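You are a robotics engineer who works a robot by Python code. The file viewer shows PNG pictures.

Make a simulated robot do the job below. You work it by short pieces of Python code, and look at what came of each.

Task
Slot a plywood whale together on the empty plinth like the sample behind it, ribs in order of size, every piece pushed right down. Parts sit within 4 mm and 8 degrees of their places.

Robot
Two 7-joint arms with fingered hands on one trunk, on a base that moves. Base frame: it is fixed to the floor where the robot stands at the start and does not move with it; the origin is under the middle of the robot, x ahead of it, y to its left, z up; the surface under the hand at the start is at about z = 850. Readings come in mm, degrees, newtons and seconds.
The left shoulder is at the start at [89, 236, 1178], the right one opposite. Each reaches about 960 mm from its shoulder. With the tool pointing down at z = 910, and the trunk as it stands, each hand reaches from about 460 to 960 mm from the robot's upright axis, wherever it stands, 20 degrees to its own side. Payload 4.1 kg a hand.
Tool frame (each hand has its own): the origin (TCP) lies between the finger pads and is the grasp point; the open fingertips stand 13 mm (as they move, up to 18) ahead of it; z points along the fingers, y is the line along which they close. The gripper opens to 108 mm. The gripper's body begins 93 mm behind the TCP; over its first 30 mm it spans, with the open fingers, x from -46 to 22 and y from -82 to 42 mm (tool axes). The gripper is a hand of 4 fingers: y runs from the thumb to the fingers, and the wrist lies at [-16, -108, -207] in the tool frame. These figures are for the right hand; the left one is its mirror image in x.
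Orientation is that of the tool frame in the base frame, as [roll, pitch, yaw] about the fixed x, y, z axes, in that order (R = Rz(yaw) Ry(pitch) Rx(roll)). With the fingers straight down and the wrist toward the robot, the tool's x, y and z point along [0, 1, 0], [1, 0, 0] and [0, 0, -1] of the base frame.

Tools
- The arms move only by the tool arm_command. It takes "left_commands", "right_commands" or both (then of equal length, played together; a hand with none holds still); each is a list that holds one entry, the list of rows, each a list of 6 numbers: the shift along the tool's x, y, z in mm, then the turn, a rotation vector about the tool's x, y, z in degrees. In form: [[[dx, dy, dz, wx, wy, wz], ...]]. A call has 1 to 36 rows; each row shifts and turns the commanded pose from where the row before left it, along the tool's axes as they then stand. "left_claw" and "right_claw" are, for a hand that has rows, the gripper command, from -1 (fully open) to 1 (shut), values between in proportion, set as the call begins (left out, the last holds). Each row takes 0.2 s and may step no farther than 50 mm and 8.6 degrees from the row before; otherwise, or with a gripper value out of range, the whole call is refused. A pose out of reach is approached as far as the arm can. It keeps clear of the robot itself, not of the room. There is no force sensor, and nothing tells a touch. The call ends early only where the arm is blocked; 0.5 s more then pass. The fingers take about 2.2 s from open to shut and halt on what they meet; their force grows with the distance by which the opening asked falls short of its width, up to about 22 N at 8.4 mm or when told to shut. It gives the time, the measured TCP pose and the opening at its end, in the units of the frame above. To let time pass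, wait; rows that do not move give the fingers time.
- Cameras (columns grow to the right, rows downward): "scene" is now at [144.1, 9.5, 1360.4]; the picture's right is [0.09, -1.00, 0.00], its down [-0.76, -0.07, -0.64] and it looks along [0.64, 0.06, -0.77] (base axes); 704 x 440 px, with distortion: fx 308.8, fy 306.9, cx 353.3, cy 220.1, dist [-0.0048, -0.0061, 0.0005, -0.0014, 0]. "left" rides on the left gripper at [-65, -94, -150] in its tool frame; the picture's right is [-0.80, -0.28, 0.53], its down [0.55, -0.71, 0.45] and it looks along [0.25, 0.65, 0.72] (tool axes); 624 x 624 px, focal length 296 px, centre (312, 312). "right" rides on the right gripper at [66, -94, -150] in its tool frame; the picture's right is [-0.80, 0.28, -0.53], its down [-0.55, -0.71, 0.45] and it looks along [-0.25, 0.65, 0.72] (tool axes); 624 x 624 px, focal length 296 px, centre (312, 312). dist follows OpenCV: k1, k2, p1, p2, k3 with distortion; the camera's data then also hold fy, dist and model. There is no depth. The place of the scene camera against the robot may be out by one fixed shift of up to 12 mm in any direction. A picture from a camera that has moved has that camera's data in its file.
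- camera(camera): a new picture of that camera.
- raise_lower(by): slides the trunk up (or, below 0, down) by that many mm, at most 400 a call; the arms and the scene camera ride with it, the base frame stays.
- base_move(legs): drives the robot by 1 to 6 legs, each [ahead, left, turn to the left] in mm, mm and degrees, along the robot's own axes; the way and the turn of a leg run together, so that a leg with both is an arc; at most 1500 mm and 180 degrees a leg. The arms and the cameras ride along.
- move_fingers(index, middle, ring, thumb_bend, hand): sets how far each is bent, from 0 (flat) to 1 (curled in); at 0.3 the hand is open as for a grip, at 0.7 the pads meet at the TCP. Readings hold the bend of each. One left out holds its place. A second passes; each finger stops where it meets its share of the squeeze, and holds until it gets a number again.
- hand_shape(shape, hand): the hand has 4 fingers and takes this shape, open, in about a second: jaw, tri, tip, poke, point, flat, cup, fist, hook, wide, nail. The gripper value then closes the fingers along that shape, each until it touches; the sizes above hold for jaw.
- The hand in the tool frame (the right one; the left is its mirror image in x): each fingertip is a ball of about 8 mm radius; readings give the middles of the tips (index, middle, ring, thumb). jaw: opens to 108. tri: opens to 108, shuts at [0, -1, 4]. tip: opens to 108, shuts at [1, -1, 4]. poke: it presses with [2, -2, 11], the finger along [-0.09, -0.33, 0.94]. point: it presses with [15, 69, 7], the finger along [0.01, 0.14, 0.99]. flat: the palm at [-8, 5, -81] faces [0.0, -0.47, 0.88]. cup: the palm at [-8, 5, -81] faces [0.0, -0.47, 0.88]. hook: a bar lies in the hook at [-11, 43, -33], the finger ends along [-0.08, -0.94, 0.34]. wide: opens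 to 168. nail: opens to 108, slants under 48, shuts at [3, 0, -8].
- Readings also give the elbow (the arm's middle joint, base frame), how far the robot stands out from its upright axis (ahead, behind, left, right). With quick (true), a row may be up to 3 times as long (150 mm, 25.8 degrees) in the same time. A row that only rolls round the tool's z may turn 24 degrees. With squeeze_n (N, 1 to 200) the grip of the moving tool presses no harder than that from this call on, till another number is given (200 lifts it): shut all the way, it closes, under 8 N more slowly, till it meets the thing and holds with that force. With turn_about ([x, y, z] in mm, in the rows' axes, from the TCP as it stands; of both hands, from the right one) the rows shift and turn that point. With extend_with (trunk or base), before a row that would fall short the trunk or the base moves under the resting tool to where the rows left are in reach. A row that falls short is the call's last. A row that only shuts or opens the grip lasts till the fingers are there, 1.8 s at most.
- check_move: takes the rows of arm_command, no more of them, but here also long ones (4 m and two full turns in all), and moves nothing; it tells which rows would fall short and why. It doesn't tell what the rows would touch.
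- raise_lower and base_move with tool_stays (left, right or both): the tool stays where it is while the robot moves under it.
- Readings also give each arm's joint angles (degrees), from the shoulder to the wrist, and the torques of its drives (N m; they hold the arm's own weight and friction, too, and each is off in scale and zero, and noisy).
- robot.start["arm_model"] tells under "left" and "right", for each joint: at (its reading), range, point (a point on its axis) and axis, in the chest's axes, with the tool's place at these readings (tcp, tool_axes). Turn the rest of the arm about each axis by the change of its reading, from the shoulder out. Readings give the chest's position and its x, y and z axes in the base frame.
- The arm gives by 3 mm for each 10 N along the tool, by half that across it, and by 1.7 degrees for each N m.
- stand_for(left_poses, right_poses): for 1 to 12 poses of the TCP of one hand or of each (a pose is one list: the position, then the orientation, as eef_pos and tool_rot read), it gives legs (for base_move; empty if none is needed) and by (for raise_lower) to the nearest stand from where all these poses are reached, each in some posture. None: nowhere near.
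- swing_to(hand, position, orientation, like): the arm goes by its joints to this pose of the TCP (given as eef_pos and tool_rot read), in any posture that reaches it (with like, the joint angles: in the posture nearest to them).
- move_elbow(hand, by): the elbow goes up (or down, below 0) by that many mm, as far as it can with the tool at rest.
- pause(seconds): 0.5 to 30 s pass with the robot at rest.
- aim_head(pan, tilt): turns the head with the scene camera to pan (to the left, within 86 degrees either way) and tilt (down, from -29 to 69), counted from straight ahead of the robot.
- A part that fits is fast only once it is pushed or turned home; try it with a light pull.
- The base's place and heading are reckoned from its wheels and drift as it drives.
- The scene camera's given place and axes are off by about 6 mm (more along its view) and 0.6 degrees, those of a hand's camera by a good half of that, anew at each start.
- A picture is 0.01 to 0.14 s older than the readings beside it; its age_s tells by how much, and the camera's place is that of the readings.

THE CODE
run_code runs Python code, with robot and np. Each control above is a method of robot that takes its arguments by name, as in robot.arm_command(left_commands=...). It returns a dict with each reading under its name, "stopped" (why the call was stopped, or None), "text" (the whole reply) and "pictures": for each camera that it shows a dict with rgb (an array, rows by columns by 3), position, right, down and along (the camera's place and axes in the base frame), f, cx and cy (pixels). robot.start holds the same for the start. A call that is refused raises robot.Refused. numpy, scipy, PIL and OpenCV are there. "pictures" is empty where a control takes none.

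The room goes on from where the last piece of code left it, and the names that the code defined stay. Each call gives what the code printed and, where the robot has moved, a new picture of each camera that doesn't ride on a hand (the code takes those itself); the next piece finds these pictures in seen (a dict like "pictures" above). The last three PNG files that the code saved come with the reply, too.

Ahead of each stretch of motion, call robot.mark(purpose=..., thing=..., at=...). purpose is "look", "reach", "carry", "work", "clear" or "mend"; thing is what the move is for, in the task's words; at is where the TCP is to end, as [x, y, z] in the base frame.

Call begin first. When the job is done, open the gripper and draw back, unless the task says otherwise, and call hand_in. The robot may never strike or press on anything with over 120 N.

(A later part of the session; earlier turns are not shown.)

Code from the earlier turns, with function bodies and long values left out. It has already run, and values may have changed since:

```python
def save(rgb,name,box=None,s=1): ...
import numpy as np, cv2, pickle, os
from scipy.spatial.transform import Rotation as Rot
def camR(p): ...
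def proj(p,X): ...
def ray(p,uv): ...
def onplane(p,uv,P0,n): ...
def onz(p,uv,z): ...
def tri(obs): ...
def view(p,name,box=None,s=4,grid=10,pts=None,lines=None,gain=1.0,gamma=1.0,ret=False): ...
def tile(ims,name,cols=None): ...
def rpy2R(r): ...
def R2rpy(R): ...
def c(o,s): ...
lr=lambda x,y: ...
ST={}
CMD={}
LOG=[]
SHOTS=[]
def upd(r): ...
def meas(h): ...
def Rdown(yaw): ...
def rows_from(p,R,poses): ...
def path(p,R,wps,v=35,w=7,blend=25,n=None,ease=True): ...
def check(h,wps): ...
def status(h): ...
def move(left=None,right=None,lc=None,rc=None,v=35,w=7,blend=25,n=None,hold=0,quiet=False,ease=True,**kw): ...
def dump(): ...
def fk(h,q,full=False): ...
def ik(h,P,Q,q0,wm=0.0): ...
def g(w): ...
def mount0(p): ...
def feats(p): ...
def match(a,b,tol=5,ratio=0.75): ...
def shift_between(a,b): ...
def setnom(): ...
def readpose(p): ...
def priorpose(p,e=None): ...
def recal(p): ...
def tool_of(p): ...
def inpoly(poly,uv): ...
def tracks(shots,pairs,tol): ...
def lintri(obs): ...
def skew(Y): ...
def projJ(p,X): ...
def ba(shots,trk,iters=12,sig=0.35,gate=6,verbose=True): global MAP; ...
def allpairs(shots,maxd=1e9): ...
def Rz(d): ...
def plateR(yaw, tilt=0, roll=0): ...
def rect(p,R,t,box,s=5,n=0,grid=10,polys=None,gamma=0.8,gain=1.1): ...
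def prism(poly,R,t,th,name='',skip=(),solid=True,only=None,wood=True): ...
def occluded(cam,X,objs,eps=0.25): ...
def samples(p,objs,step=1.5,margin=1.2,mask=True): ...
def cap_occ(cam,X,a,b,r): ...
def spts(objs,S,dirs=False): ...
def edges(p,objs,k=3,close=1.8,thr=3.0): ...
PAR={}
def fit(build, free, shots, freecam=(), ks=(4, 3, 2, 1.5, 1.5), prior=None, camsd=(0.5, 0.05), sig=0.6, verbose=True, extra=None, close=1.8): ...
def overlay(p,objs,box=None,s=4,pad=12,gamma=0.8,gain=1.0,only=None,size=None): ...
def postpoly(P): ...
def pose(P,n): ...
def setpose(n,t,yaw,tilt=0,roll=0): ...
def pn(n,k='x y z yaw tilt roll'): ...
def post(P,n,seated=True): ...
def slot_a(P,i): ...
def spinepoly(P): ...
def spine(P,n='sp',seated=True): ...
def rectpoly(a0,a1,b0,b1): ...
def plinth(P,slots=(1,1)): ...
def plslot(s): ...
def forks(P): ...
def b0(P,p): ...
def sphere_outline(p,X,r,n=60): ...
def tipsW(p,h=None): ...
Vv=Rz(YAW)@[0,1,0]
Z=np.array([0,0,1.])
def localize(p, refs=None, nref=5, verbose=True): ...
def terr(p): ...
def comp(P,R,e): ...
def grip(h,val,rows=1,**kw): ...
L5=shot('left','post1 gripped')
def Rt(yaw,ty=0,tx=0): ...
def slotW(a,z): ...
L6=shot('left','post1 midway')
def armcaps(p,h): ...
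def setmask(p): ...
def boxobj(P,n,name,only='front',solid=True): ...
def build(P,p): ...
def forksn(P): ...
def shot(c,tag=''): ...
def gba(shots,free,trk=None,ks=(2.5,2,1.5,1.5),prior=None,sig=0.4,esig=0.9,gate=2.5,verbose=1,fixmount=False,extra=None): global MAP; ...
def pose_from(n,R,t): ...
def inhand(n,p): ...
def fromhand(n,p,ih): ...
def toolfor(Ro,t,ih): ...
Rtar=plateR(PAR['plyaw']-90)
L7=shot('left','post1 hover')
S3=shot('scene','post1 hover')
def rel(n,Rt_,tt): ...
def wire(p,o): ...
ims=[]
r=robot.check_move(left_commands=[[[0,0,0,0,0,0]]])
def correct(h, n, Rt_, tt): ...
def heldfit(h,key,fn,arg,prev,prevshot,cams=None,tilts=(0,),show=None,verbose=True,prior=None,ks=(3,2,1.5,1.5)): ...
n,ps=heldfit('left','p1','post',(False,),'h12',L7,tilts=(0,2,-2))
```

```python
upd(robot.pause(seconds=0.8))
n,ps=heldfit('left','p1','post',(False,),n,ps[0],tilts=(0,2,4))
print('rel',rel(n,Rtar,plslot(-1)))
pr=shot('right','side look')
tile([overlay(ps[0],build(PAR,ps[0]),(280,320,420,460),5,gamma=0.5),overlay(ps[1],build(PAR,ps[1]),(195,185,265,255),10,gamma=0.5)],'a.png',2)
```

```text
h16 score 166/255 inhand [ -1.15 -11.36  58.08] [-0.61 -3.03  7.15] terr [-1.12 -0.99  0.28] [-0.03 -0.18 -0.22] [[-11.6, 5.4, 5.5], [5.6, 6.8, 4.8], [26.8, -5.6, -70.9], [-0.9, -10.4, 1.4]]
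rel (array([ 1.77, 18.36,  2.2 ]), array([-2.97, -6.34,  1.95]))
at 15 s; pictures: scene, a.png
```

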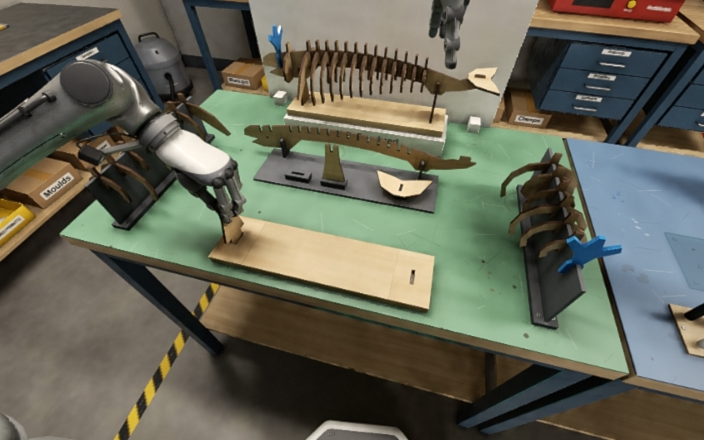

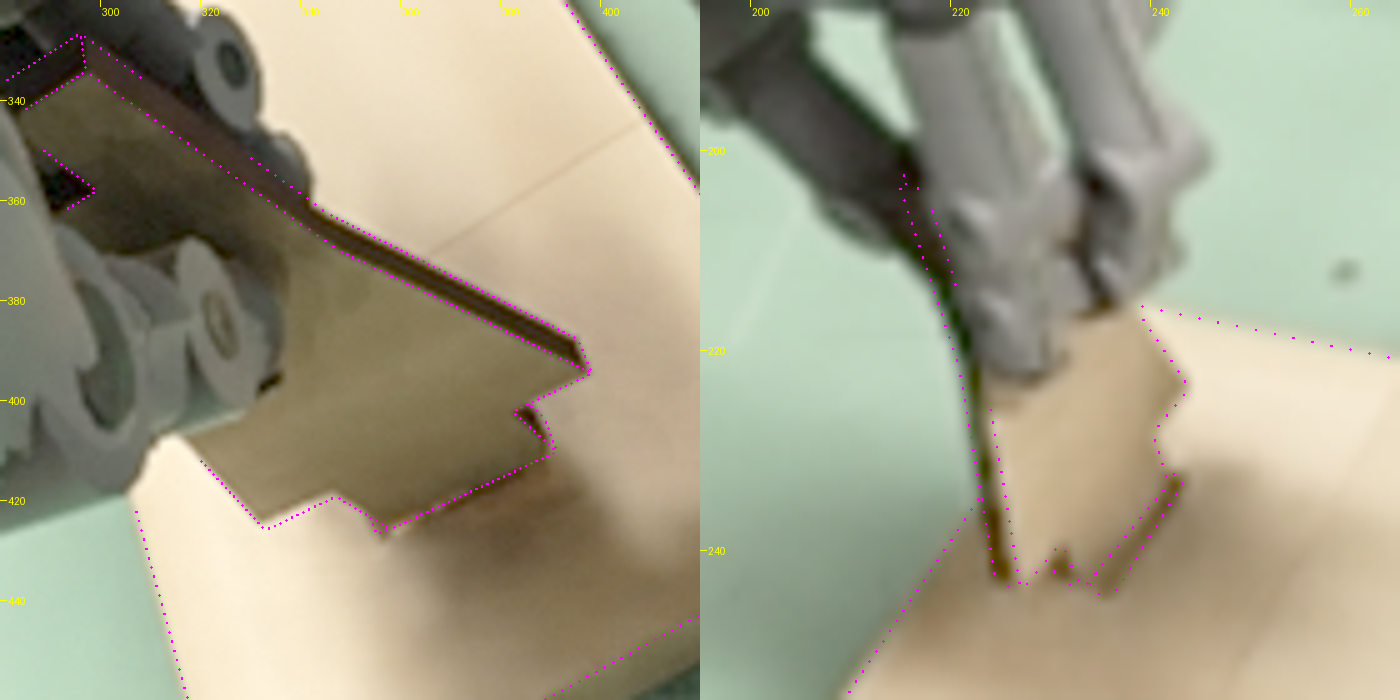

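```python
r=upd(robot.arm_command(left_commands=[[[0.]*6]],squeeze_n=8)); print(r['text'][:200]); print(status('left'),ST['left_fingertips'])
n,ps=heldfit('left','p1','post',(False,),n,ps[0],tilts=(0,2,-2),ks=(5,3,2,1.5))
print('rel',rel(n,Rtar,plslot(-1)))
upd(robot.pause(seconds=0.5)); print(ST['time'],ST['left_fingertips'],ST['left_grip_width'])
n,ps=heldfit('left','p1','post',(False,),n,ps[0],tilts=(0,2,-2),ks=(5,3,2,1.5))
print('rel',rel(n,Rtar,plslot(-1)))
tile([overlay(ps[0],build(PAR,ps[0]),(280,320,420,460),5,gamma=0.5),overlay(ps[1],build(PAR,ps[1]),(195,185,265,255),10,gamma=0.5)],'a.png',2)
```

```text
time: 15.3
left_eef_pos: [489.0, 275.3, 951.4]
left_tool_rot: [173.7, 0.9, -12.4]
left_grip_width: 0.0
left_shape: tri
left_bend: [0.69, 0.7, 1.0, 0.68]
left_fingertips: [[-11.1, 6.1, 5.4], [9.7, 6.2,
left t=15.3 pos [489.  275.3 951.4] rot [173.7   0.9 -12.4] err [-0.83 -0.15  1.01] [-0.04 -0.2  -0.2 ] w=0.0 [[-11.1, 6.1, 5.4], [9.7, 6.2, 4.0], [26.8, -5.6, -70.9], [-1.5, -10.6, 3.7]]
h19 score 180/276 inhand [ 1.95 -8.47 58.23] [-3.88  2.8  -3.02] terr [-1.13 -0.92  0.3 ] [-0.03 -0.18 -0.21] [[-11.1, 6.1, 5.4], [9.7, 6.2, 4.0], [26.8, -5.6, -70.9], [-1.5, -10.6, 3.7]]
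rel (array([-1.17, 18.49, -0.76]), array([ 0.9 , -2.97, -0.45]))
15.8 [[-10.2, 6.0, 4.2], [9.7, 6.2, 4.0], [26.8, -5.6, -70.9], [-1.0, -12.2, 3.2]] 2.0
h21 score 174/280 inhand [-0.39 -7.19 58.04] [-1.62 -2.42  0.42] terr [-1.14 -0.92  0.29] [-0.03 -0.18 -0.21] [[-10.2, 6.0, 4.2], [9.7, 6.2, 4.0], [26.8, -5.6, -70.9], [-1.0, -12.2, 3.2]]
rel (array([ 1.24, 18.84, -1.91]), array([ 2.49, -3.6 ,  1.96]))
at 16 s; pictures: scene, a.png
```

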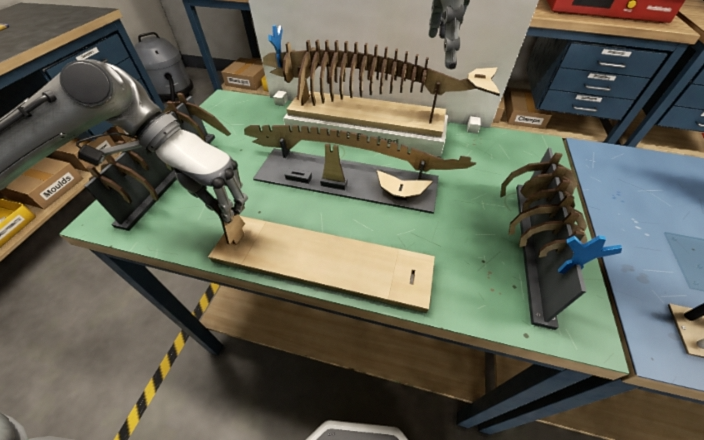

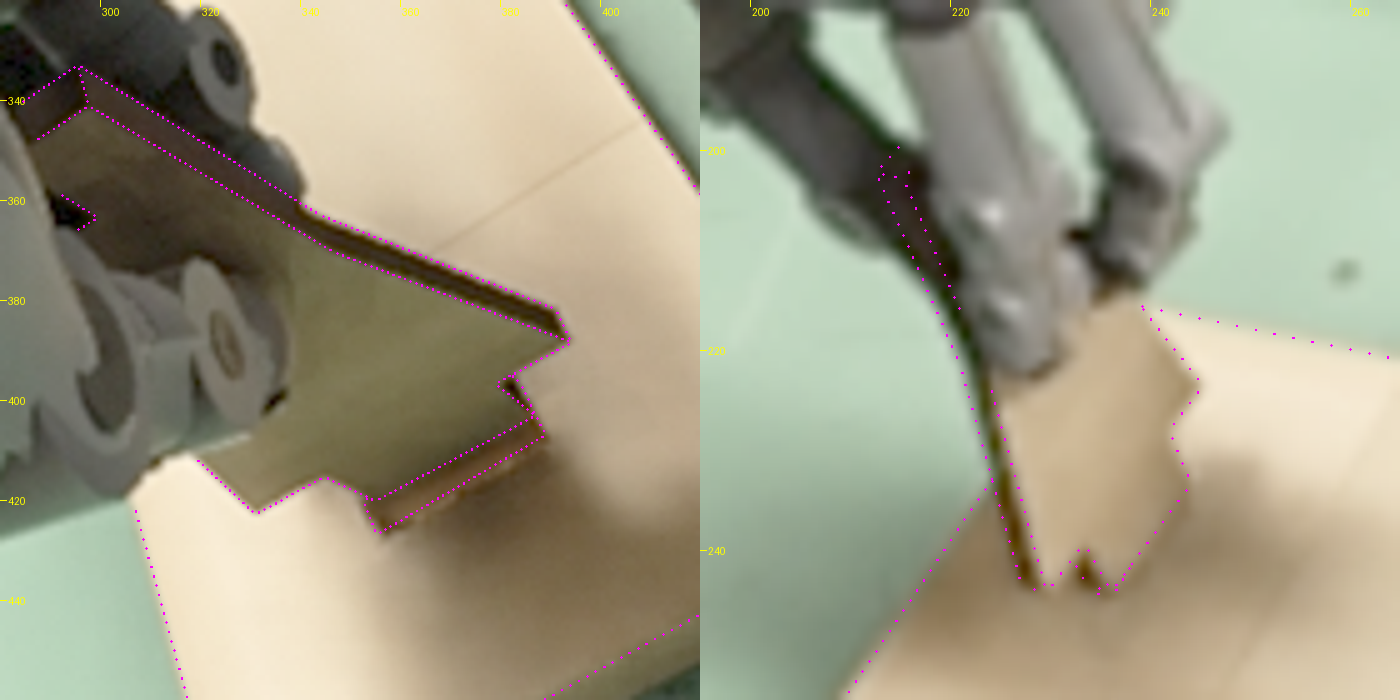

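```python
upd(robot.pause(seconds=0.5)); print(ST['time'],ST['left_fingertips'],ST['left_grip_width'])
n,ps=heldfit('left','p1','post',(False,),n,ps[0],tilts=(0,2,-2),ks=(5,3,2,1.5))
print('rel',rel(n,Rtar,plslot(-1)))
```

```text
16.3 [[-9.9, 6.3, 5.3], [9.7, 6.2, 4.0], [26.8, -5.6, -70.9], [0.0, -11.9, 2.4]] 0.4
h23 score 169/270 inhand [ 0.95 -5.16 58.53] [-2.01  1.29 -0.63] terr [-1.13 -0.97  0.28] [-0.02 -0.18 -0.21] [[-9.9, 6.3, 5.3], [9.7, 6.2, 4.0], [26.8, -5.6, -70.9], [0.0, -11.9, 2.4]]
rel (array([-0.02, 18.55, -4.08]), array([ 4.51, -2.86,  0.75]))
at 16 s; pictures: scene
```

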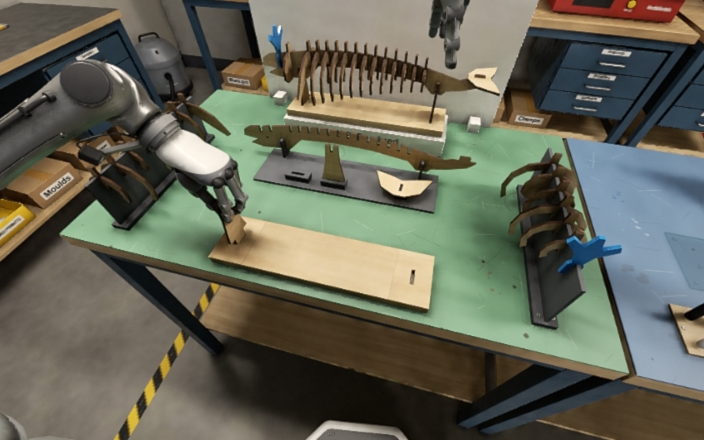

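```python
r=upd(robot.arm_command(left_commands=[[[0.]*6]],squeeze_n=3)); print(status('left'),ST['left_fingertips'])
n,ps=heldfit('left','p1','post',(False,),n,ps[0],tilts=(0,2,-2),ks=(5,3,2,1.5))
print('rel',rel(n,Rtar,plslot(-1)))
for k in range(2):
    upd(robot.pause(seconds=0.5)); print(ST['time'],ST['left_grip_width'])
    n,ps=heldfit('left','p1','post',(False,),n,ps[0],tilts=(0,2,-2),ks=(5,3,2,1.5))
    print('rel',rel(n,Rtar,plslot(-1)))
```

```text
left t=17.0 pos [489.  275.2 951.3] rot [173.7   0.9 -12.4] err [-0.83 -0.25  0.91] [-0.04 -0.2  -0.2 ] w=0.1 [[-9.9, 6.3, 5.3], [10.1, 7.3, 3.7], [27.4, -4.9, -70.2], [0.0, -13.0, 3.7]]
h25 score 169/270 inhand [ 1.74 -4.3  59.04] [-1.13  0.67  1.15] terr [-1.13 -0.97  0.32] [-0.02 -0.18 -0.21] [[-9.9, 6.3, 5.3], [10.1, 7.3, 3.7], [27.4, -4.9, -70.2], [0.0, -13.0, 3.7]]
rel (array([-0.74, 18.17, -5.02]), array([ 5.67, -3.95,  0.03]))
17.5 0.9
h27 score 164/268 inhand [ 2.25 -4.78 58.5 ] [-0.08  0.54  0.61] terr [-1.13 -0.96  0.3 ] [-0.03 -0.18 -0.21] [[-9.9, 6.3, 5.3], [10.1, 7.3, 3.7], [26.6, -6.5, -67.3], [0.0, -12.5, 3.3]]
rel (array([-1.29, 18.62, -4.51]), array([ 5.77, -4.52, -0.55]))
18.0 0.1
h29 score 162/256 inhand [ 0.45 -4.37 59.38] [ 0.11 -1.97  1.23] terr [-1.13 -0.95  0.3 ] [-0.03 -0.18 -0.21] [[-9.9, 6.3, 5.3], [10.0, 7.0, 4.6], [27.7, -6.8, -66.2], [0.3, -12.9, 4.4]]
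rel (array([ 0.55, 17.82, -4.91]), array([ 5.67, -5.87,  1.34]))
at 18 s; pictures: scene
```

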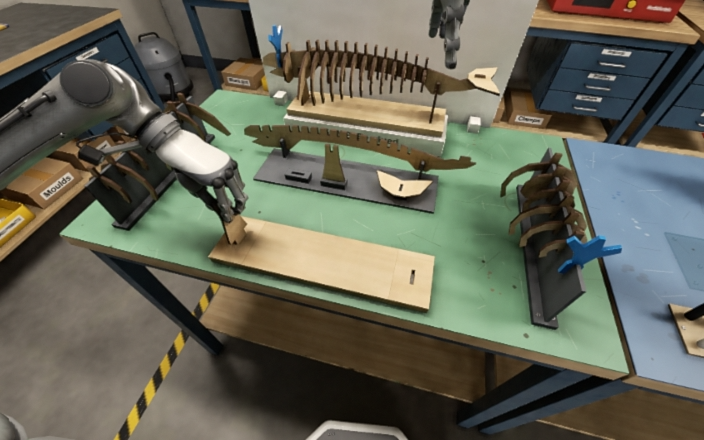

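```python
move(left=[correct('left',n,Rtar,plslot(-1)+Z*18.5)],v=10,w=3,n=3)
n,ps=heldfit('left','p1','post',(False,),n,ps[0],tilts=(0,2,-2),ks=(5,3,2,1.5))
print('rel',rel(n,Rtar,plslot(-1)))
tile([overlay(ps[0],build(PAR,ps[0]),(280,320,420,460),5,gamma=0.5),overlay(ps[1],build(PAR,ps[1]),(195,185,265,255),10,gamma=0.5)],'a.png',2)
```

```text
left t=19.1 pos [489.3 274.8 951.6] rot [179.3  -0.7  -6.6] err [0.49 0.06 0.47] [-0.1  -0.41 -0.32] w=1.0
h31 score 170/271 inhand [ 1.07 -6.02 59.5 ] [ 1.77  0.59 -0.48] terr [-1.43 -0.6  -0.04] [-0.06 -0.28 -0.18] [[-9.9, 6.3, 5.3], [10.0, 7.0, 4.6], [27.7, -6.8, -66.2], [-0.3, -12.9, 3.4]]
rel (array([-0.19, 18.16,  2.05]), array([-1.75,  0.54, -0.61]))
at 19 s; pictures: scene, a.png
```

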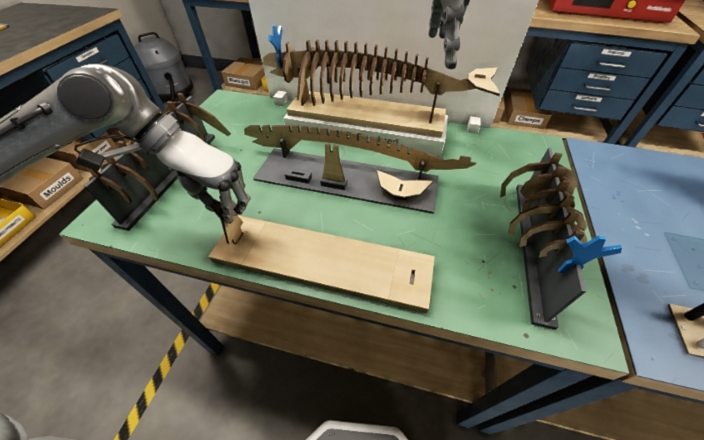

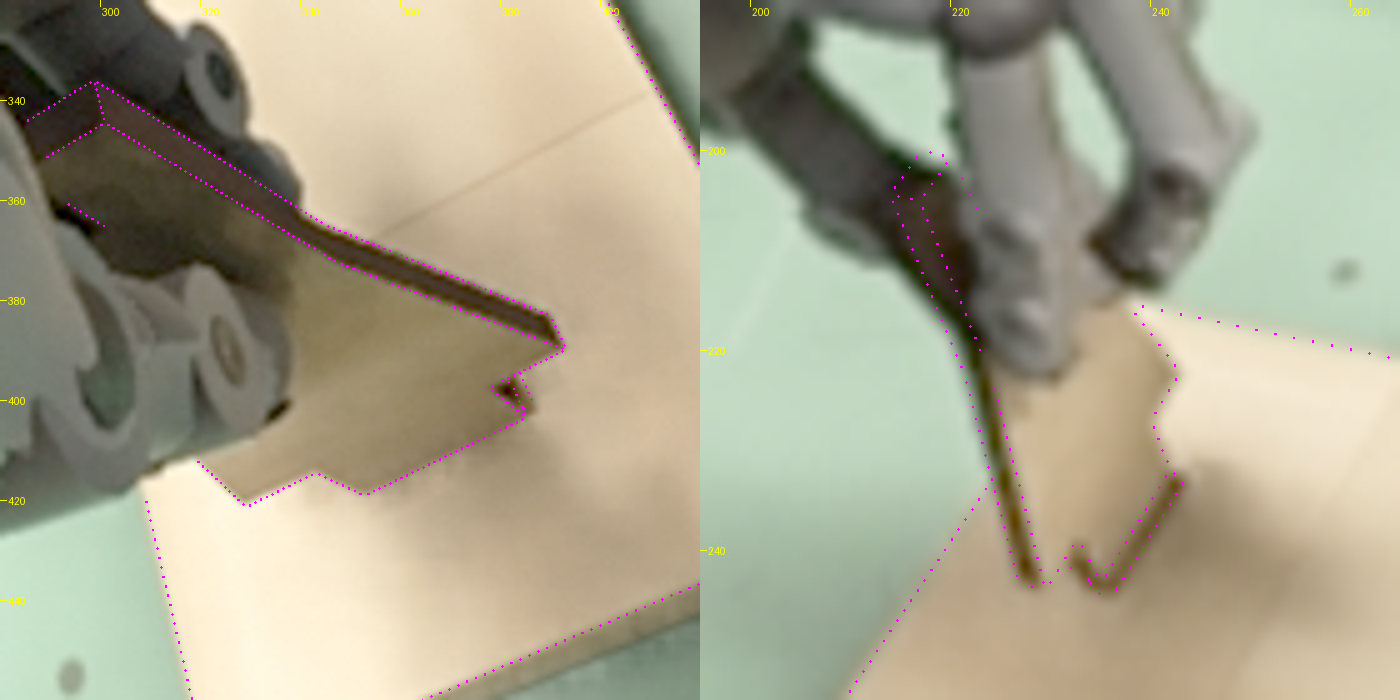

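```python
move(left=[correct('left',n,Rtar,plslot(-1)+Z*18.5)],n=2,hold=1,lc=g(3.2),squeeze_n=200)
n,ps=heldfit('left','p1','post',(False,),n,ps[0],tilts=(0,2,-2),ks=(5,3,2,1.5))
print('rel',rel(n,Rtar,plslot(-1)))
upd(robot.pause(seconds=0.5)); print(ST['time'],ST['left_grip_width'])
n,ps=heldfit('left','p1','post',(False,),n,ps[0],tilts=(0,2,-2),ks=(5,3,2,1.5))
print('rel',rel(n,Rtar,plslot(-1)))
```

```text
left t=20.2 pos [486.8 275.5 951.5] rot [177.6   0.5  -6.9] err [-2.38  1.06 -0.07] [-0.03  0.08 -0.07] w=2.9
h33 score 184/289 inhand [ 0.02 -8.4  61.12] [ 1.99 -0.73 -0.24] terr [-2.71  0.28  0.04] [-0.07  0.13 -0.06] [[-10.1, 7.0, 4.6], [10.1, 7.8, 5.4], [27.7, -6.8, -66.2], [-0.2, -14.5, 3.2]]
rel (array([ 3.01, 16.83,  2.82]), array([-1.88,  0.32,  1.24]))
20.7 2.9
h35 score 184/286 inhand [-0.16 -8.3  61.07] [ 0.03 -0.15 -0.05] terr [-2.45  0.29 -0.11] [-0.04  0.15 -0.06] [[-10.1, 7.0, 4.6], [10.1, 7.8, 5.4], [27.7, -6.8, -66.2], [-0.2, -14.5, 3.2]]
rel (array([ 2.95, 16.74,  2.79]), array([-1.93,  0.36,  1.42]))
at 21 s; pictures: scene
```

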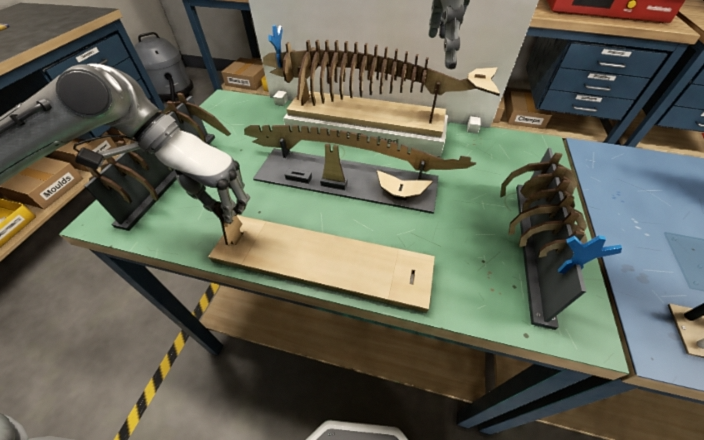

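```python
a,b=correct('left',n,Rtar,plslot(-1)+Z*18.5)
move(left=[(CMD['left'][0]+Z*2,CMD['left'][1]),(a,b)],n=3,blend=0)
n,ps=heldfit('left','p1','post',(False,),n,ps[0],tilts=(0,2,-2),ks=(5,3,2,1.5))
print('rel',rel(n,Rtar,plslot(-1)))
```

```text
left t=21.6 pos [488.4 275.  952.3] rot [175.5  -0.9  -6.8] err [-2.03  1.52 -1.25] [-0.14  0.03  0.38] w=2.9
h37 score 196/303 inhand [ -3.54 -11.2   61.8 ] [ 2.6  -2.89 -0.28] terr [-1.62 -0.01 -0.71] [-0.1  -0.02  0.25] [[-10.1, 7.0, 4.6], [10.1, 7.8, 5.4], [27.7, -6.8, -66.2], [-0.2, -14.5, 3.2]]
rel (array([ 2.47, 16.95,  2.46]), array([-2.44,  0.4 ,  2.84]))
at 22 s; pictures: scene
```

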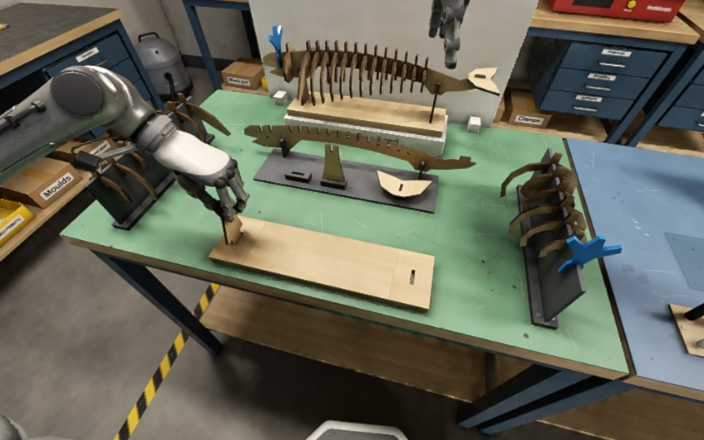

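```python
grip('left',g(1.2))
n,ps=heldfit('left','p1','post',(False,),n,ps[0],tilts=(0,2,-2),ks=(5,3,2,1.5))
print('rel',rel(n,Rtar,plslot(-1)))
a,b=correct('left',n,Rtar,plslot(-1)+Z*19.5)
move(left=[(CMD['left'][0]+Z*3,CMD['left'][1]),(a,b)],n=3,blend=0)
n,ps=heldfit('left','p1','post',(False,),n,ps[0],tilts=(0,2,-2),ks=(5,3,2,1.5))
print('rel',rel(n,Rtar,plslot(-1)))
```

```text
left t=22.3 pos [488.4 274.8 952.5] rot [175.5  -0.9  -6.8] err [-2.03  1.32 -1.05] [-0.14  0.03  0.38] w=0.0 [[-10.5, 4.3, 5.0], [10.0, 6.2, 3.9], [27.2, -8.7, -62.1], [0.0, -11.8, 3.8]] 
h39 score 149/246 inhand [-3.06 -9.69 62.73] [-1.32  0.56 -1.67] terr [-1.71 -0.06 -0.38] [-0.12 -0.02  0.24] [[-10.5, 4.3, 5.0], [10.0, 6.2, 3.9], [27.2, -8.7, -62.1], [0.0, -11.8, 3.8]]
rel (array([ 1.98, 16.47,  0.82]), array([-1.04,  2.07,  2.38]))
left t=23.4 pos [489.4 274.3 956.6] rot [174.7  -3.5  -9. ] err [-0.27  0.44 -0.16] [ 0.12 -0.26  0.22] w=0.0
h41 score 181/276 inhand [-2.74 -8.8  61.12] [-0.67  0.74 -0.51] terr [-0.1   0.82 -0.18] [ 0.07 -0.16  0.26] [[-8.3, 5.1, 5.5], [7.2, 4.6, 3.7], [26.9, -6.0, -69.8], [-0.7, -10.8, 2.8]]
rel (array([-1.79, 21.49,  0.61]), array([ 0.47,  0.56, -0.82]))
at 23 s; pictures: scene
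```

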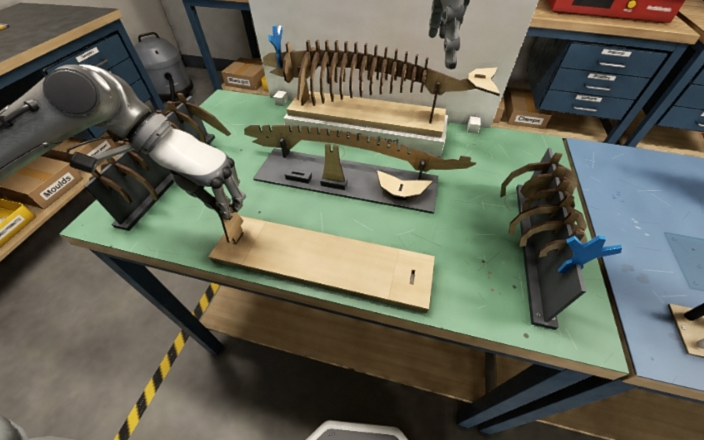

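```python
upd(robot.move_fingers(index=0.695,middle=0.695,thumb_bend=0.695,hand='left')); print(ST['time'],ST['left_grip_width'],ST['left_bend'])
n,ps=heldfit('left','p1','post',(False,),n,ps[0],tilts=(0,2,-2),ks=(5,3,2,1.5))
print('rel',rel(n,Rtar,plslot(-1)))
move(left=[correct('left',n,Rtar,plslot(-1)+Z*18.5)],n=2)
n,ps=heldfit('left','p1','post',(False,),n,ps[0],tilts=(0,2,-2),ks=(5,3,2,1.5))
print('rel',rel(n,Rtar,plslot(-1)))
```

```text
24.7 11.9 [0.67, 0.71, 1.0, 0.64]
h43 score 134/258 inhand [ 1.54 -7.35 61.44] [ -1.45   4.62 -14.71] terr [-0.14  0.77 -0.22] [ 0.06 -0.13  0.26] [[-9.4, 11.3, 5.0], [6.4, 5.2, 2.9], [27.0, -3.7, -71.8], [0.2, -15.3, 1.7]]
rel (array([-6.03, 21.52, -0.88]), array([ 2.68, 15.53, -4.08]))
left t=25.6 pos [485.1 273.1 952.4] rot [176.6   0.9 -24.8] err [-1.89 -0.02 -1.4 ] [-0.16 -0.16 -0.01] w=7.1
h45 score 144/271 inhand [-4.36 -7.3  61.62] [ 0.94 -6.05 11.  ] terr [-2.04  0.69 -0.19] [-0.27 -0.24  0.02] [[-9.3, 8.7, 4.1], [7.4, 9.7, 4.3], [27.0, -3.7, -71.8], [-0.8, -12.3, 2.7]]
rel (array([ 7.6 , 18.36,  0.7 ]), array([ -1.84, -11.58,   4.88]))
at 26 s; pictures: scene
```

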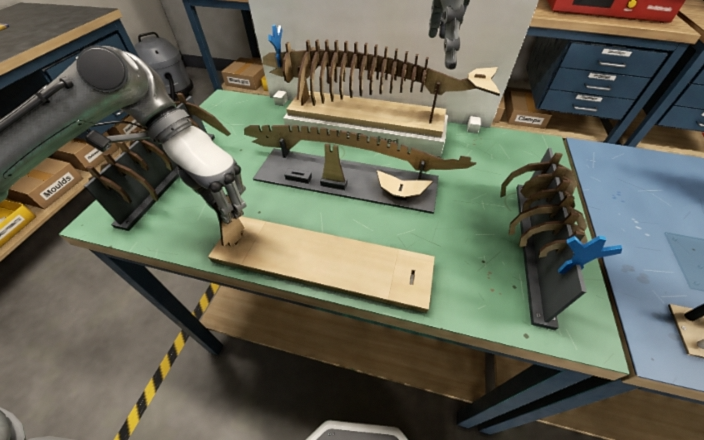

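```python
move(left=[(CMD['left'][0]+Z*4,Rdown(-10.5)@Rot.from_rotvec([-3,0,0],degrees=True).as_matrix())],n=3,hold=2,lc=1,squeeze_n=2)
print(ST['left_fingertips'],ST['left_shape'])
n,ps=heldfit('left','p1','post',(False,),n,ps[0],tilts=(0,2,-2,4,-4),ks=(6,4,3,2,1.5))
print('rel',rel(n,Rtar,plslot(-1)))
upd(robot.pause(seconds=0.5)); print(ST['time'],ST['left_grip_width'])
n,ps=heldfit('left','p1','post',(False,),n,ps[0],tilts=(0,2,-2),ks=(5,3,2,1.5))
print('rel',rel(n,Rtar,plslot(-1)))
tile([overlay(ps[0],build(PAR,ps[0]),(280,320,420,460),5,gamma=0.5),overlay(ps[1],build(PAR,ps[1]),(195,185,265,255),10,gamma=0.5)],'a.png',2)
```

```text
left t=26.7 pos [486.8 274.  957.7] rot [177.1  -0.2 -10.6] err [-0.19  0.88 -0.1 ] [ 0.06 -0.21 -0.1 ] w=0.0
[[-10.3, 7.0, 4.5], [9.3, 4.4, 5.7], [26.9, -7.1, -63.1], [-0.9, -13.5, 4.1]] tri
h47 score 182/280 inhand [-9.03 -5.36 62.41] [-2.93 -4.59 -0.79] terr [-1.41  0.5   0.25] [ 0.04 -0.19 -0.03] [[-10.3, 7.0, 4.5], [9.3, 4.4, 5.7], [26.9, -7.1, -63.1], [-0.9, -13.5, 4.1]]
rel (array([11.67, 22.06, -1.88]), array([1.04, 3.06, 8.83]))
27.2 0.0
h49 score 184/281 inhand [-9.03 -5.33 62.56] [-0.15 -0.04  0.35] terr [-1.51  0.5   0.39] [-0.   -0.2  -0.09] [[-10.3, 7.0, 4.5], [9.3, 4.4, 5.7], [26.9, -7.1, -63.1], [-0.9, -13.5, 4.1]]
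rel (array([11.74, 22.05, -1.96]), array([1.21, 2.64, 8.85]))
at 27 s; pictures: scene, a.png
```

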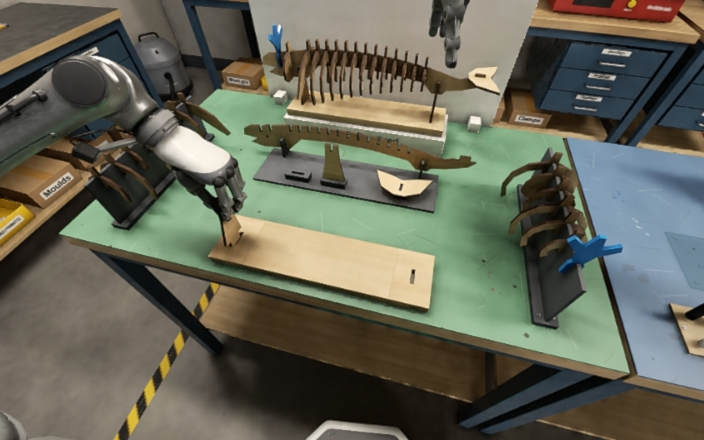

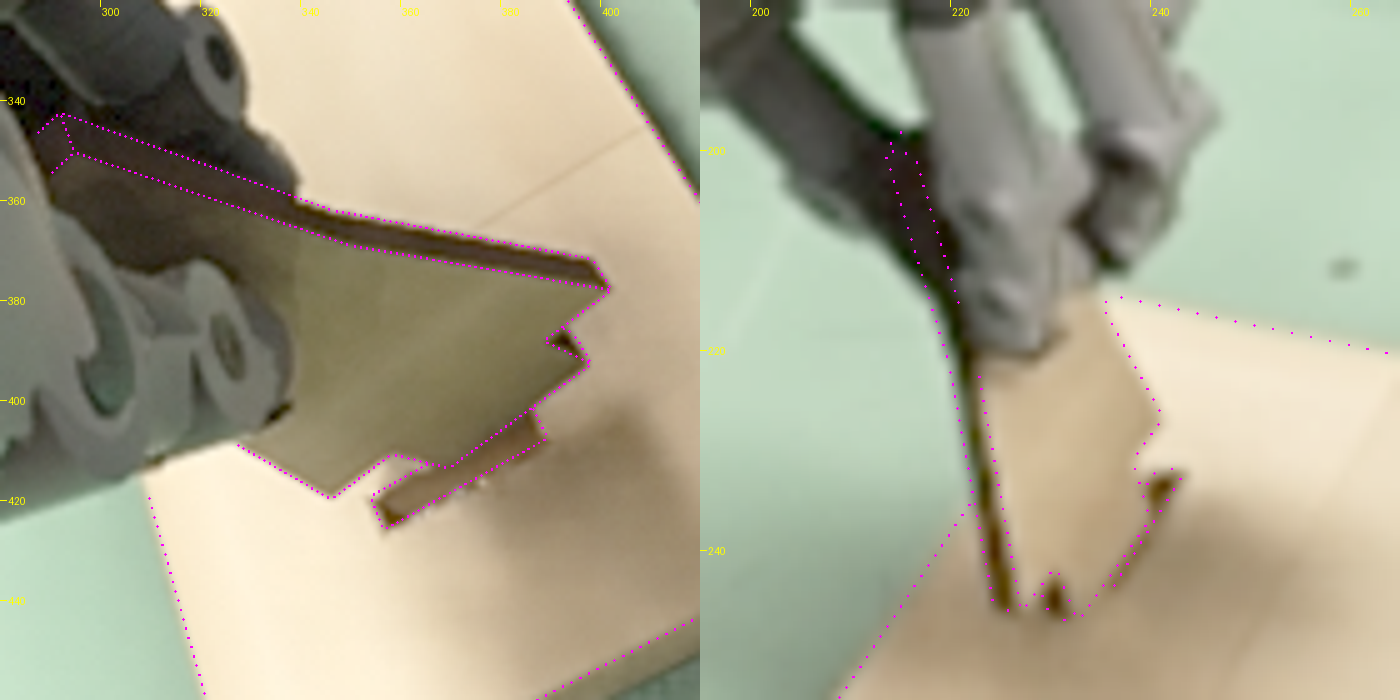

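```python
move(left=[correct('left',n,Rtar,plslot(-1)+Z*19)],n=4)
n,ps=heldfit('left','p1','post',(False,),n,ps[0],tilts=(0,2,-2),ks=(5,3,2,1.5))
print('rel',rel(n,Rtar,plslot(-1)))
```

```text
left t=28.3 pos [488.3 275.2 954.1] rot [178.6  -8.7 -13.4] err [-0.6   2.02 -1.43] [ 0.07  0.08 -0.13] w=0.0
h51 score 169/267 inhand [-9.71 -5.8  63.32] [ 0.58 -0.68 -0.91] terr [-1.35  1.22 -1.18] [ 0.01  0.05 -0.03] [[-10.3, 7.0, 4.5], [9.3, 4.4, 5.7], [26.9, -7.1, -63.1], [-0.9, -13.5, 4.1]]
rel (array([ 0.73, 16.8 ,  1.11]), array([-0.44,  1.03,  0.91]))
at 28 s; pictures: scene
```

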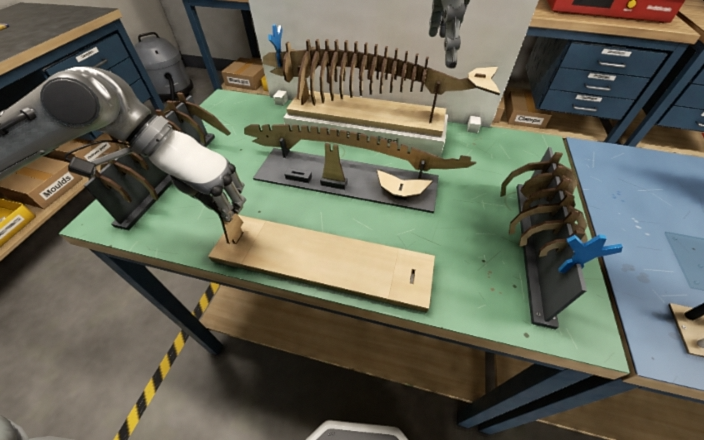

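```python
a,b=correct('left',n,Rtar,plslot(-1)+Z*18.5)
move(left=[(a+Z*1,b),(a-Z*7,b)],n=4,blend=0,ease=False)
n,ps=heldfit('left','p1','post',(False,),n,ps[0],tilts=(0,2,-2),ks=(5,3,2,1.5))
print('rel',rel(n,Rtar,plslot(-1)))
tile([overlay(ps[0],build(PAR,ps[0]),(280,320,420,460),5,gamma=0.5),overlay(ps[1],build(PAR,ps[1]),(195,185,265,255),10,gamma=0.5)],'a.png',2)
```

```text
left t=29.6 pos [488.5 273.3 951.4] rot [177.9  -9.8 -13.9] err [0.1  0.66 1.12] [-0.27  0.    0.28] w=0.0
h53 score 169/257 inhand [-9.54 -5.6  60.76] [-0.45 -0.29  0.47] terr [-0.62  0.32  1.21] [-0.24 -0.08  0.17] [[-10.2, 6.1, 4.4], [9.3, 4.4, 5.7], [26.9, -7.1, -63.1], [-0.9, -13.5, 4.1]]
rel (array([-0.74, 16.47, -1.12]), array([ 0.57, -0.35,  0.13]))
at 30 s; pictures: scene, a.png
```

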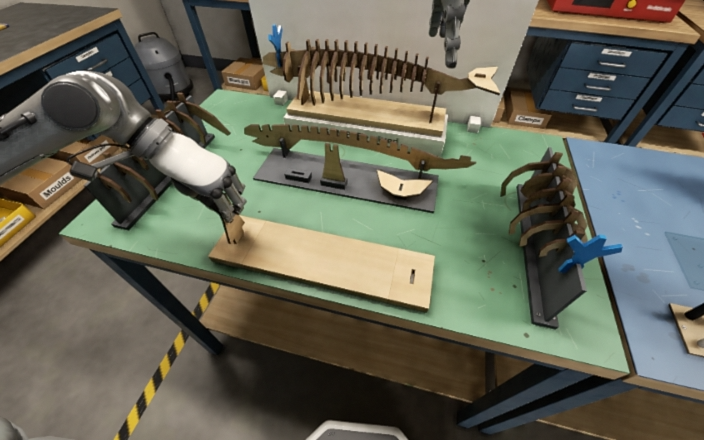

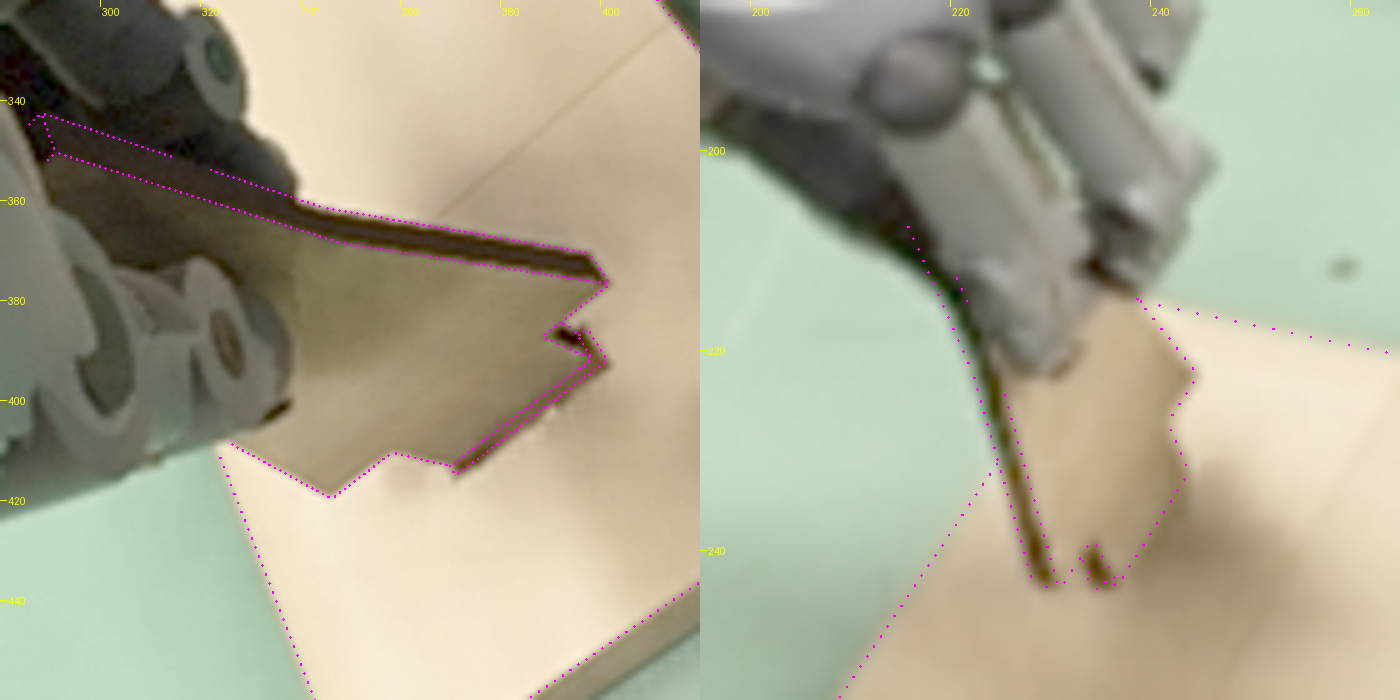

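```python
def jac(h,q):
    p0,R0_=fk(h,q); J=np.zeros((6,7))
    for i in range(7):
        qq=np.array(q,float); qq[i]+=0.01; p,R=fk(h,qq); J[:3,i]=(p-p0)/0.01; J[3:,i]=Rot.from_matrix(R@R0_.T).as_rotvec(degrees=True)/0.01
    return J
LS=[p for p in SHOTS if p['cam']=='left' and p.get('ba')]
prev=None; D=[]
for p in LS:
    q=np.array(p['st']['left_joint angles']); e=np.r_[terr(p)]
    if prev is not None and np.linalg.norm(p['cmd']['left'][0]-prev['cmd']['left'][0])>1e-6:
        dq=q-np.array(prev['st']['left_joint angles']); print(p['id'],'dq',dq.round(1),'e',e); D.append((p,q,dq,e))
    prev=p
print(jac('left',q))
A=[];b=[]
Wt=np.r_[1,1,1,5,5,5]
for p,q,dq,e in D[3:-1]:
    J=jac('left',q); A.append(np.c_[J*np.clip(dq/0.2,-1,1),np.eye(6)]*Wt[:,None]); b.append(e*Wt)
A=np.concatenate(A);b=np.concatenate(b); x=np.linalg.lstsq(A,b,rcond=None)[0]; print(x.round(3)); print((b-A@x).reshape(-1,6)/Wt)
```

```text
4 dq [  2.5 -14.3 -13.   -5.9 -13.9   4.2  -0.9] e [-2.01 -1.36  1.15  0.06  0.13 -0.  ]
5 dq [-1.8 -8.6 -7.4 -6.9 -9.2  6.8 -3.3] e [-1.18 -2.77 -1.2   0.19  0.25 -0.11]
8 dq [-9.  -1.8 -3.5 -0.9 -9.4  8.1 -0.4] e [-0.64 -2.32  0.54 -0.07  0.03 -0.07]
10 dq [ -4.4  18.2  13.3  11.   39.3  10.8 -44.5] e [ 0.11 -0.74 -0.89 -0.11  0.    0.2 ]
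12 dq [ -8.7   3.    7.9  -3.   33.6 -12.5 -57.2] e [-1.58 -0.63 -0.23 -0.2  -0.24 -0.07]
14 dq [-2.2 -0.6  1.6 -2.4  2.7  0.9 -3.5] e [-1.25 -0.98  0.55 -0.09 -0.17 -0.22]
31 dq [-0.1  2.3 -1.2  6.  -7.1  4.2  8.6] e [-1.43 -0.6  -0.04 -0.06 -0.28 -0.18]
33 dq [-0.3 -0.3  0.6 -1.6  2.3 -0.6 -1.5] e [-2.71  0.28  0.04 -0.07  0.13 -0.06]
37 dq [-1.5  0.1  1.6 -0.2  0.9  1.4 -2. ] e [-1.62 -0.01 -0.71 -0.1  -0.02  0.25]
41 dq [-1.   0.2  1.6  0.1  0.9  0.2 -3.5] e [-0.1   0.82 -0.18  0.07 -0.16  0.26]
45 dq [  7.6  -5.   -5.   -5.9   4.3 -14.   -8.7] e [-2.04  0.69 -0.19 -0.27 -0.24  0.02]
47 dq [-3.6  4.9  1.7  5.3 -3.6 10.9 10.8] e [-1.41  0.5   0.25  0.04 -0.19 -0.03]
51 dq [-4.1  1.6  2.7  4.5 -4.4  4.6 -5.3] e [-1.35  1.22 -1.18  0.01  0.05 -0.03]
53 dq [-1.  -0.3  0.5  0.1 -0.1  0.7 -1.7] e [-0.62  0.32  1.21 -0.24 -0.08  0.17]
[[ 4.11  0.29  3.42 -4.7  -3.44  2.5  -0.72]
 [-2.14  6.73  0.37 -4.14 -2.59 -2.83 -0.05]
 [ 6.92  1.58  6.43  0.5   0.34  1.52  0.06]
 [ 0.    0.86 -0.29  0.12 -0.6  -0.78  0.02]
 [-0.96 -0.15 -0.94 -0.25  0.76 -0.47  0.64]
 [-0.3   0.5   0.21 -0.96 -0.27  0.41  0.77]]
[-0.03  0.01 -0.05 -0.07 -0.02 -0.01 -0.13 -1.32  0.07 -0.27 -0.1  -0.15 -0.03]
[[ 1.08 -1.14 -0.55  0.    0.09  0.07]
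 [ 0.05 -0.45  0.01 -0.16 -0.13 -0.06]
 [ 0.44 -0.71  0.85 -0.05 -0.08 -0.18]
 [-0.65 -0.98 -0.14  0.07 -0.03 -0.12]
 [-1.07  0.63  0.32  0.    0.23 -0.04]
 [ 0.07  0.18 -0.43 -0.06  0.07  0.27]
 [ 1.1   0.55  0.16  0.12 -0.1   0.17]
 [-0.45  0.81  0.01 -0.2  -0.11 -0.01]
 [-0.4   0.19  0.6   0.15 -0.    0.05]
 [-0.16  0.91 -0.84  0.1   0.07 -0.14]]
at 30 s; pictures: none, as the robot has not moved
```

```python
def tenon(n,s=-1,Rt_=None):
    R,t=pose(PAR,n); return (Rt_ if Rt_ is not None else Rtar).T@(t-R[:,1]*PAR['po_td']-plslot(s))
PAR['po_td']=16.2
d=tenon(n); print(d)
p,R=CMD['left']; lat=-(Rtar[:,0]*d[0]+Rtar[:,2]*d[2])
move(left=[(p+Z*3,R),(p+Z*3+lat*0.7,R)],n=4,blend=0,ease=False)
n,ps=heldfit('left','p1','post',(False,),n,ps[0],tilts=(0,),ks=(3,2,1.5))
print('rel',rel(n,Rtar,plslot(-1)),tenon(n))
```

```text
[-0.7   0.27 -1.28]
left t=30.7 pos [488.  272.7 953.9] rot [177.9  -9.7 -14. ] err [-0.07 -0.9   0.62] [-0.25  0.1   0.18] w=0.0
h55 score 173/248 inhand [-9.68 -6.   61.08] [ 0.44 -0.1   0.1 ] terr [-0.72  0.01  0.01] [-0.22 -0.    0.18] [[-10.2, 6.1, 4.4], [9.3, 4.4, 5.7], [26.9, -7.1, -63.1], [-0.9, -13.5, 4.1]]
rel (array([-0.06, 17.92, -0.14]), array([ 0.1 , -0.36,  0.28])) [ 0.01  1.72 -0.17]
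at 31 s; pictures: scene
```

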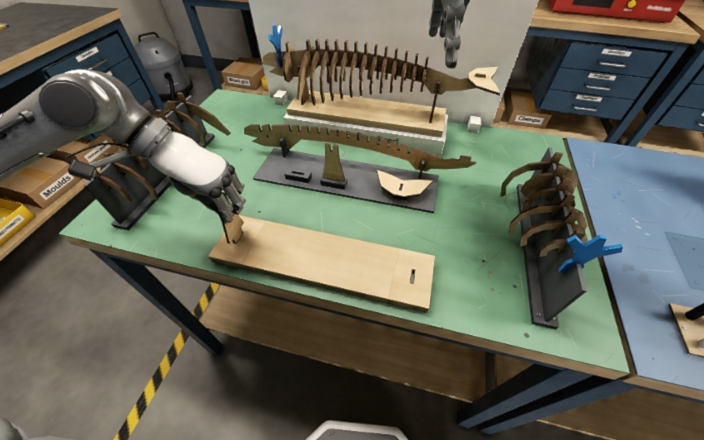

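```python
p,R=CMD['left']
move(left=[(p-Z*4,R),(p-Z*12,R)],n=5,blend=0)
n,ps=heldfit('left','p1','post',(False,),n,ps[0],tilts=(0,),ks=(5,3,2,1.5))
print('rel',rel(n,Rtar,plslot(-1)),tenon(n))
tile([overlay(ps[0],build(PAR,ps[0]),(280,320,420,460),5,gamma=0.5),overlay(ps[1],build(PAR,ps[1]),(195,185,265,255),10,gamma=0.5)],'a.png',2)
```

```text
left t=32.0 pos [488.2 274.  940.5] rot [177.9  -9.7 -14. ] err [ 0.13  0.4  -0.78] [-0.25  0.1   0.18] w=0.0
h57 score 136/191 inhand [-9.53 -6.92 61.2 ] [ 0.93  0.15 -0.07] terr [-1.26 -0.42 -0.21] [-0.24  0.01  0.19] [[-10.2, 6.1, 4.4], [9.3, 4.4, 5.7], [26.9, -7.1, -63.1], [-0.9, -13.5, 4.1]]
rel (array([0.18, 5.56, 0.22]), array([-0.77, -0.12,  0.07])) [  0.2  -10.64   0.44]
at 32 s; pictures: scene, a.png
```

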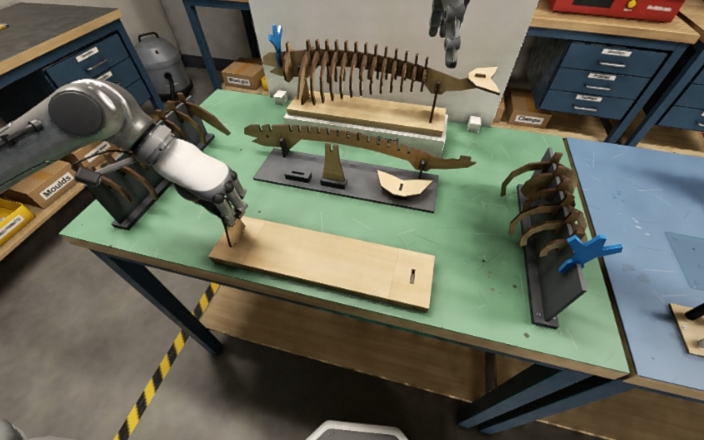

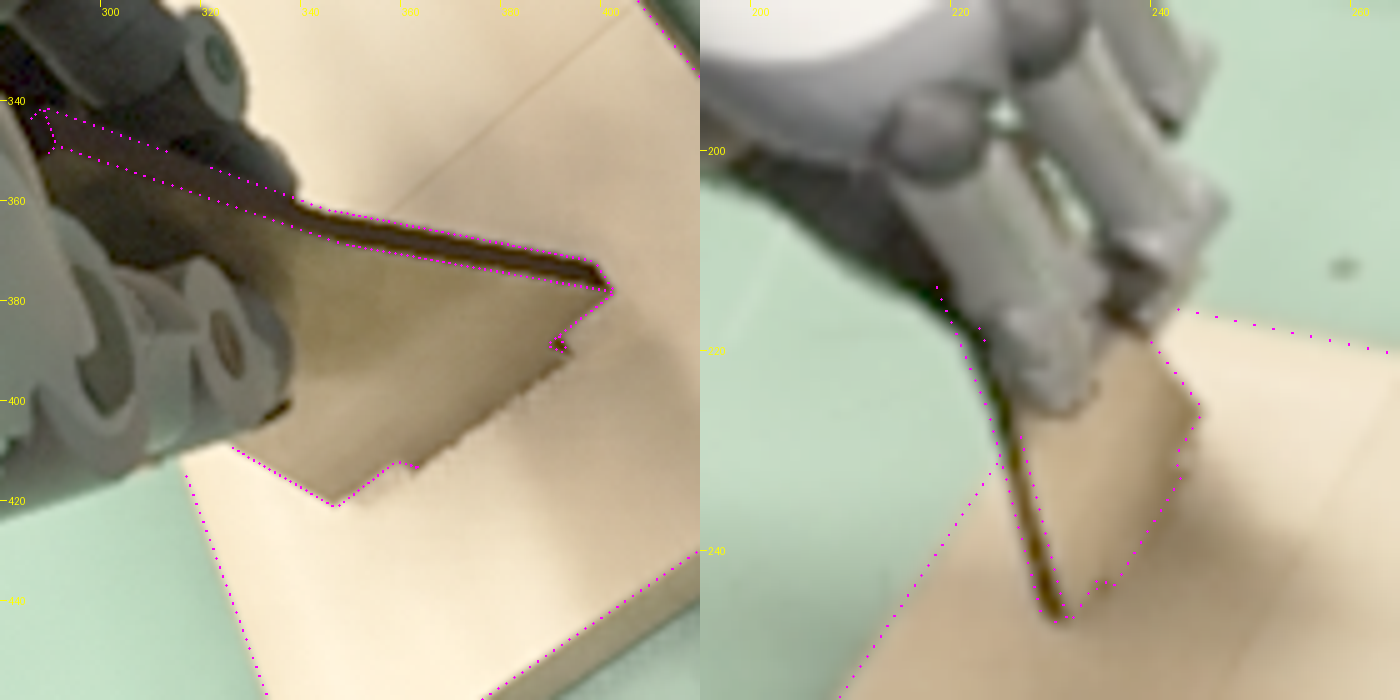

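```python
robot.mark(purpose='work',thing='left post',at=[float(x) for x in CMD['left'][0]-Z*8])
p,R=CMD['left']
move(left=[(p-Z*8+Vv*0.5,R)],n=3)
n,ps=heldfit('left','p1','post',(True,),n,ps[0],tilts=(0,),ks=(5,3,2,1.5))
print('rel',rel(n,Rtar,plslot(-1)),ST['left_joint torques'],LOG[-2][0]['left_joint torques'])
tile([overlay(ps[0],build(PAR,ps[0]),(280,320,420,460),5,gamma=0.5),overlay(ps[1],build(PAR,ps[1]),(195,185,265,255),10,gamma=0.5)],'a.png',2)
```

```text
left t=33.1 pos [488.  272.8 934.4] rot [177.9  -9.8 -13.9] err [-0.16 -1.3   1.12] [-0.27  0.    0.28] w=0.0
h59 score 116/163 inhand [-9.1  -7.26 59.15] [ 0.4  -0.15 -0.27] terr [-1.15 -1.44  0.56] [-0.22 -0.09  0.22] [[-10.2, 6.1, 4.4], [9.3, 4.4, 5.7], [26.9, -7.1, -63.1], [-0.9, -13.5, 4.1]]
rel (array([-0.31,  0.43,  0.18]), array([-1.16,  0.24,  0.11])) [11.21, 12.65, 9.02, 1.38, 0.05, 0.58, 0.06] [12.7, 12.08, 9.79, 0.99, 0.01, 0.88, 0.02]
at 33 s; pictures: scene, a.png
```

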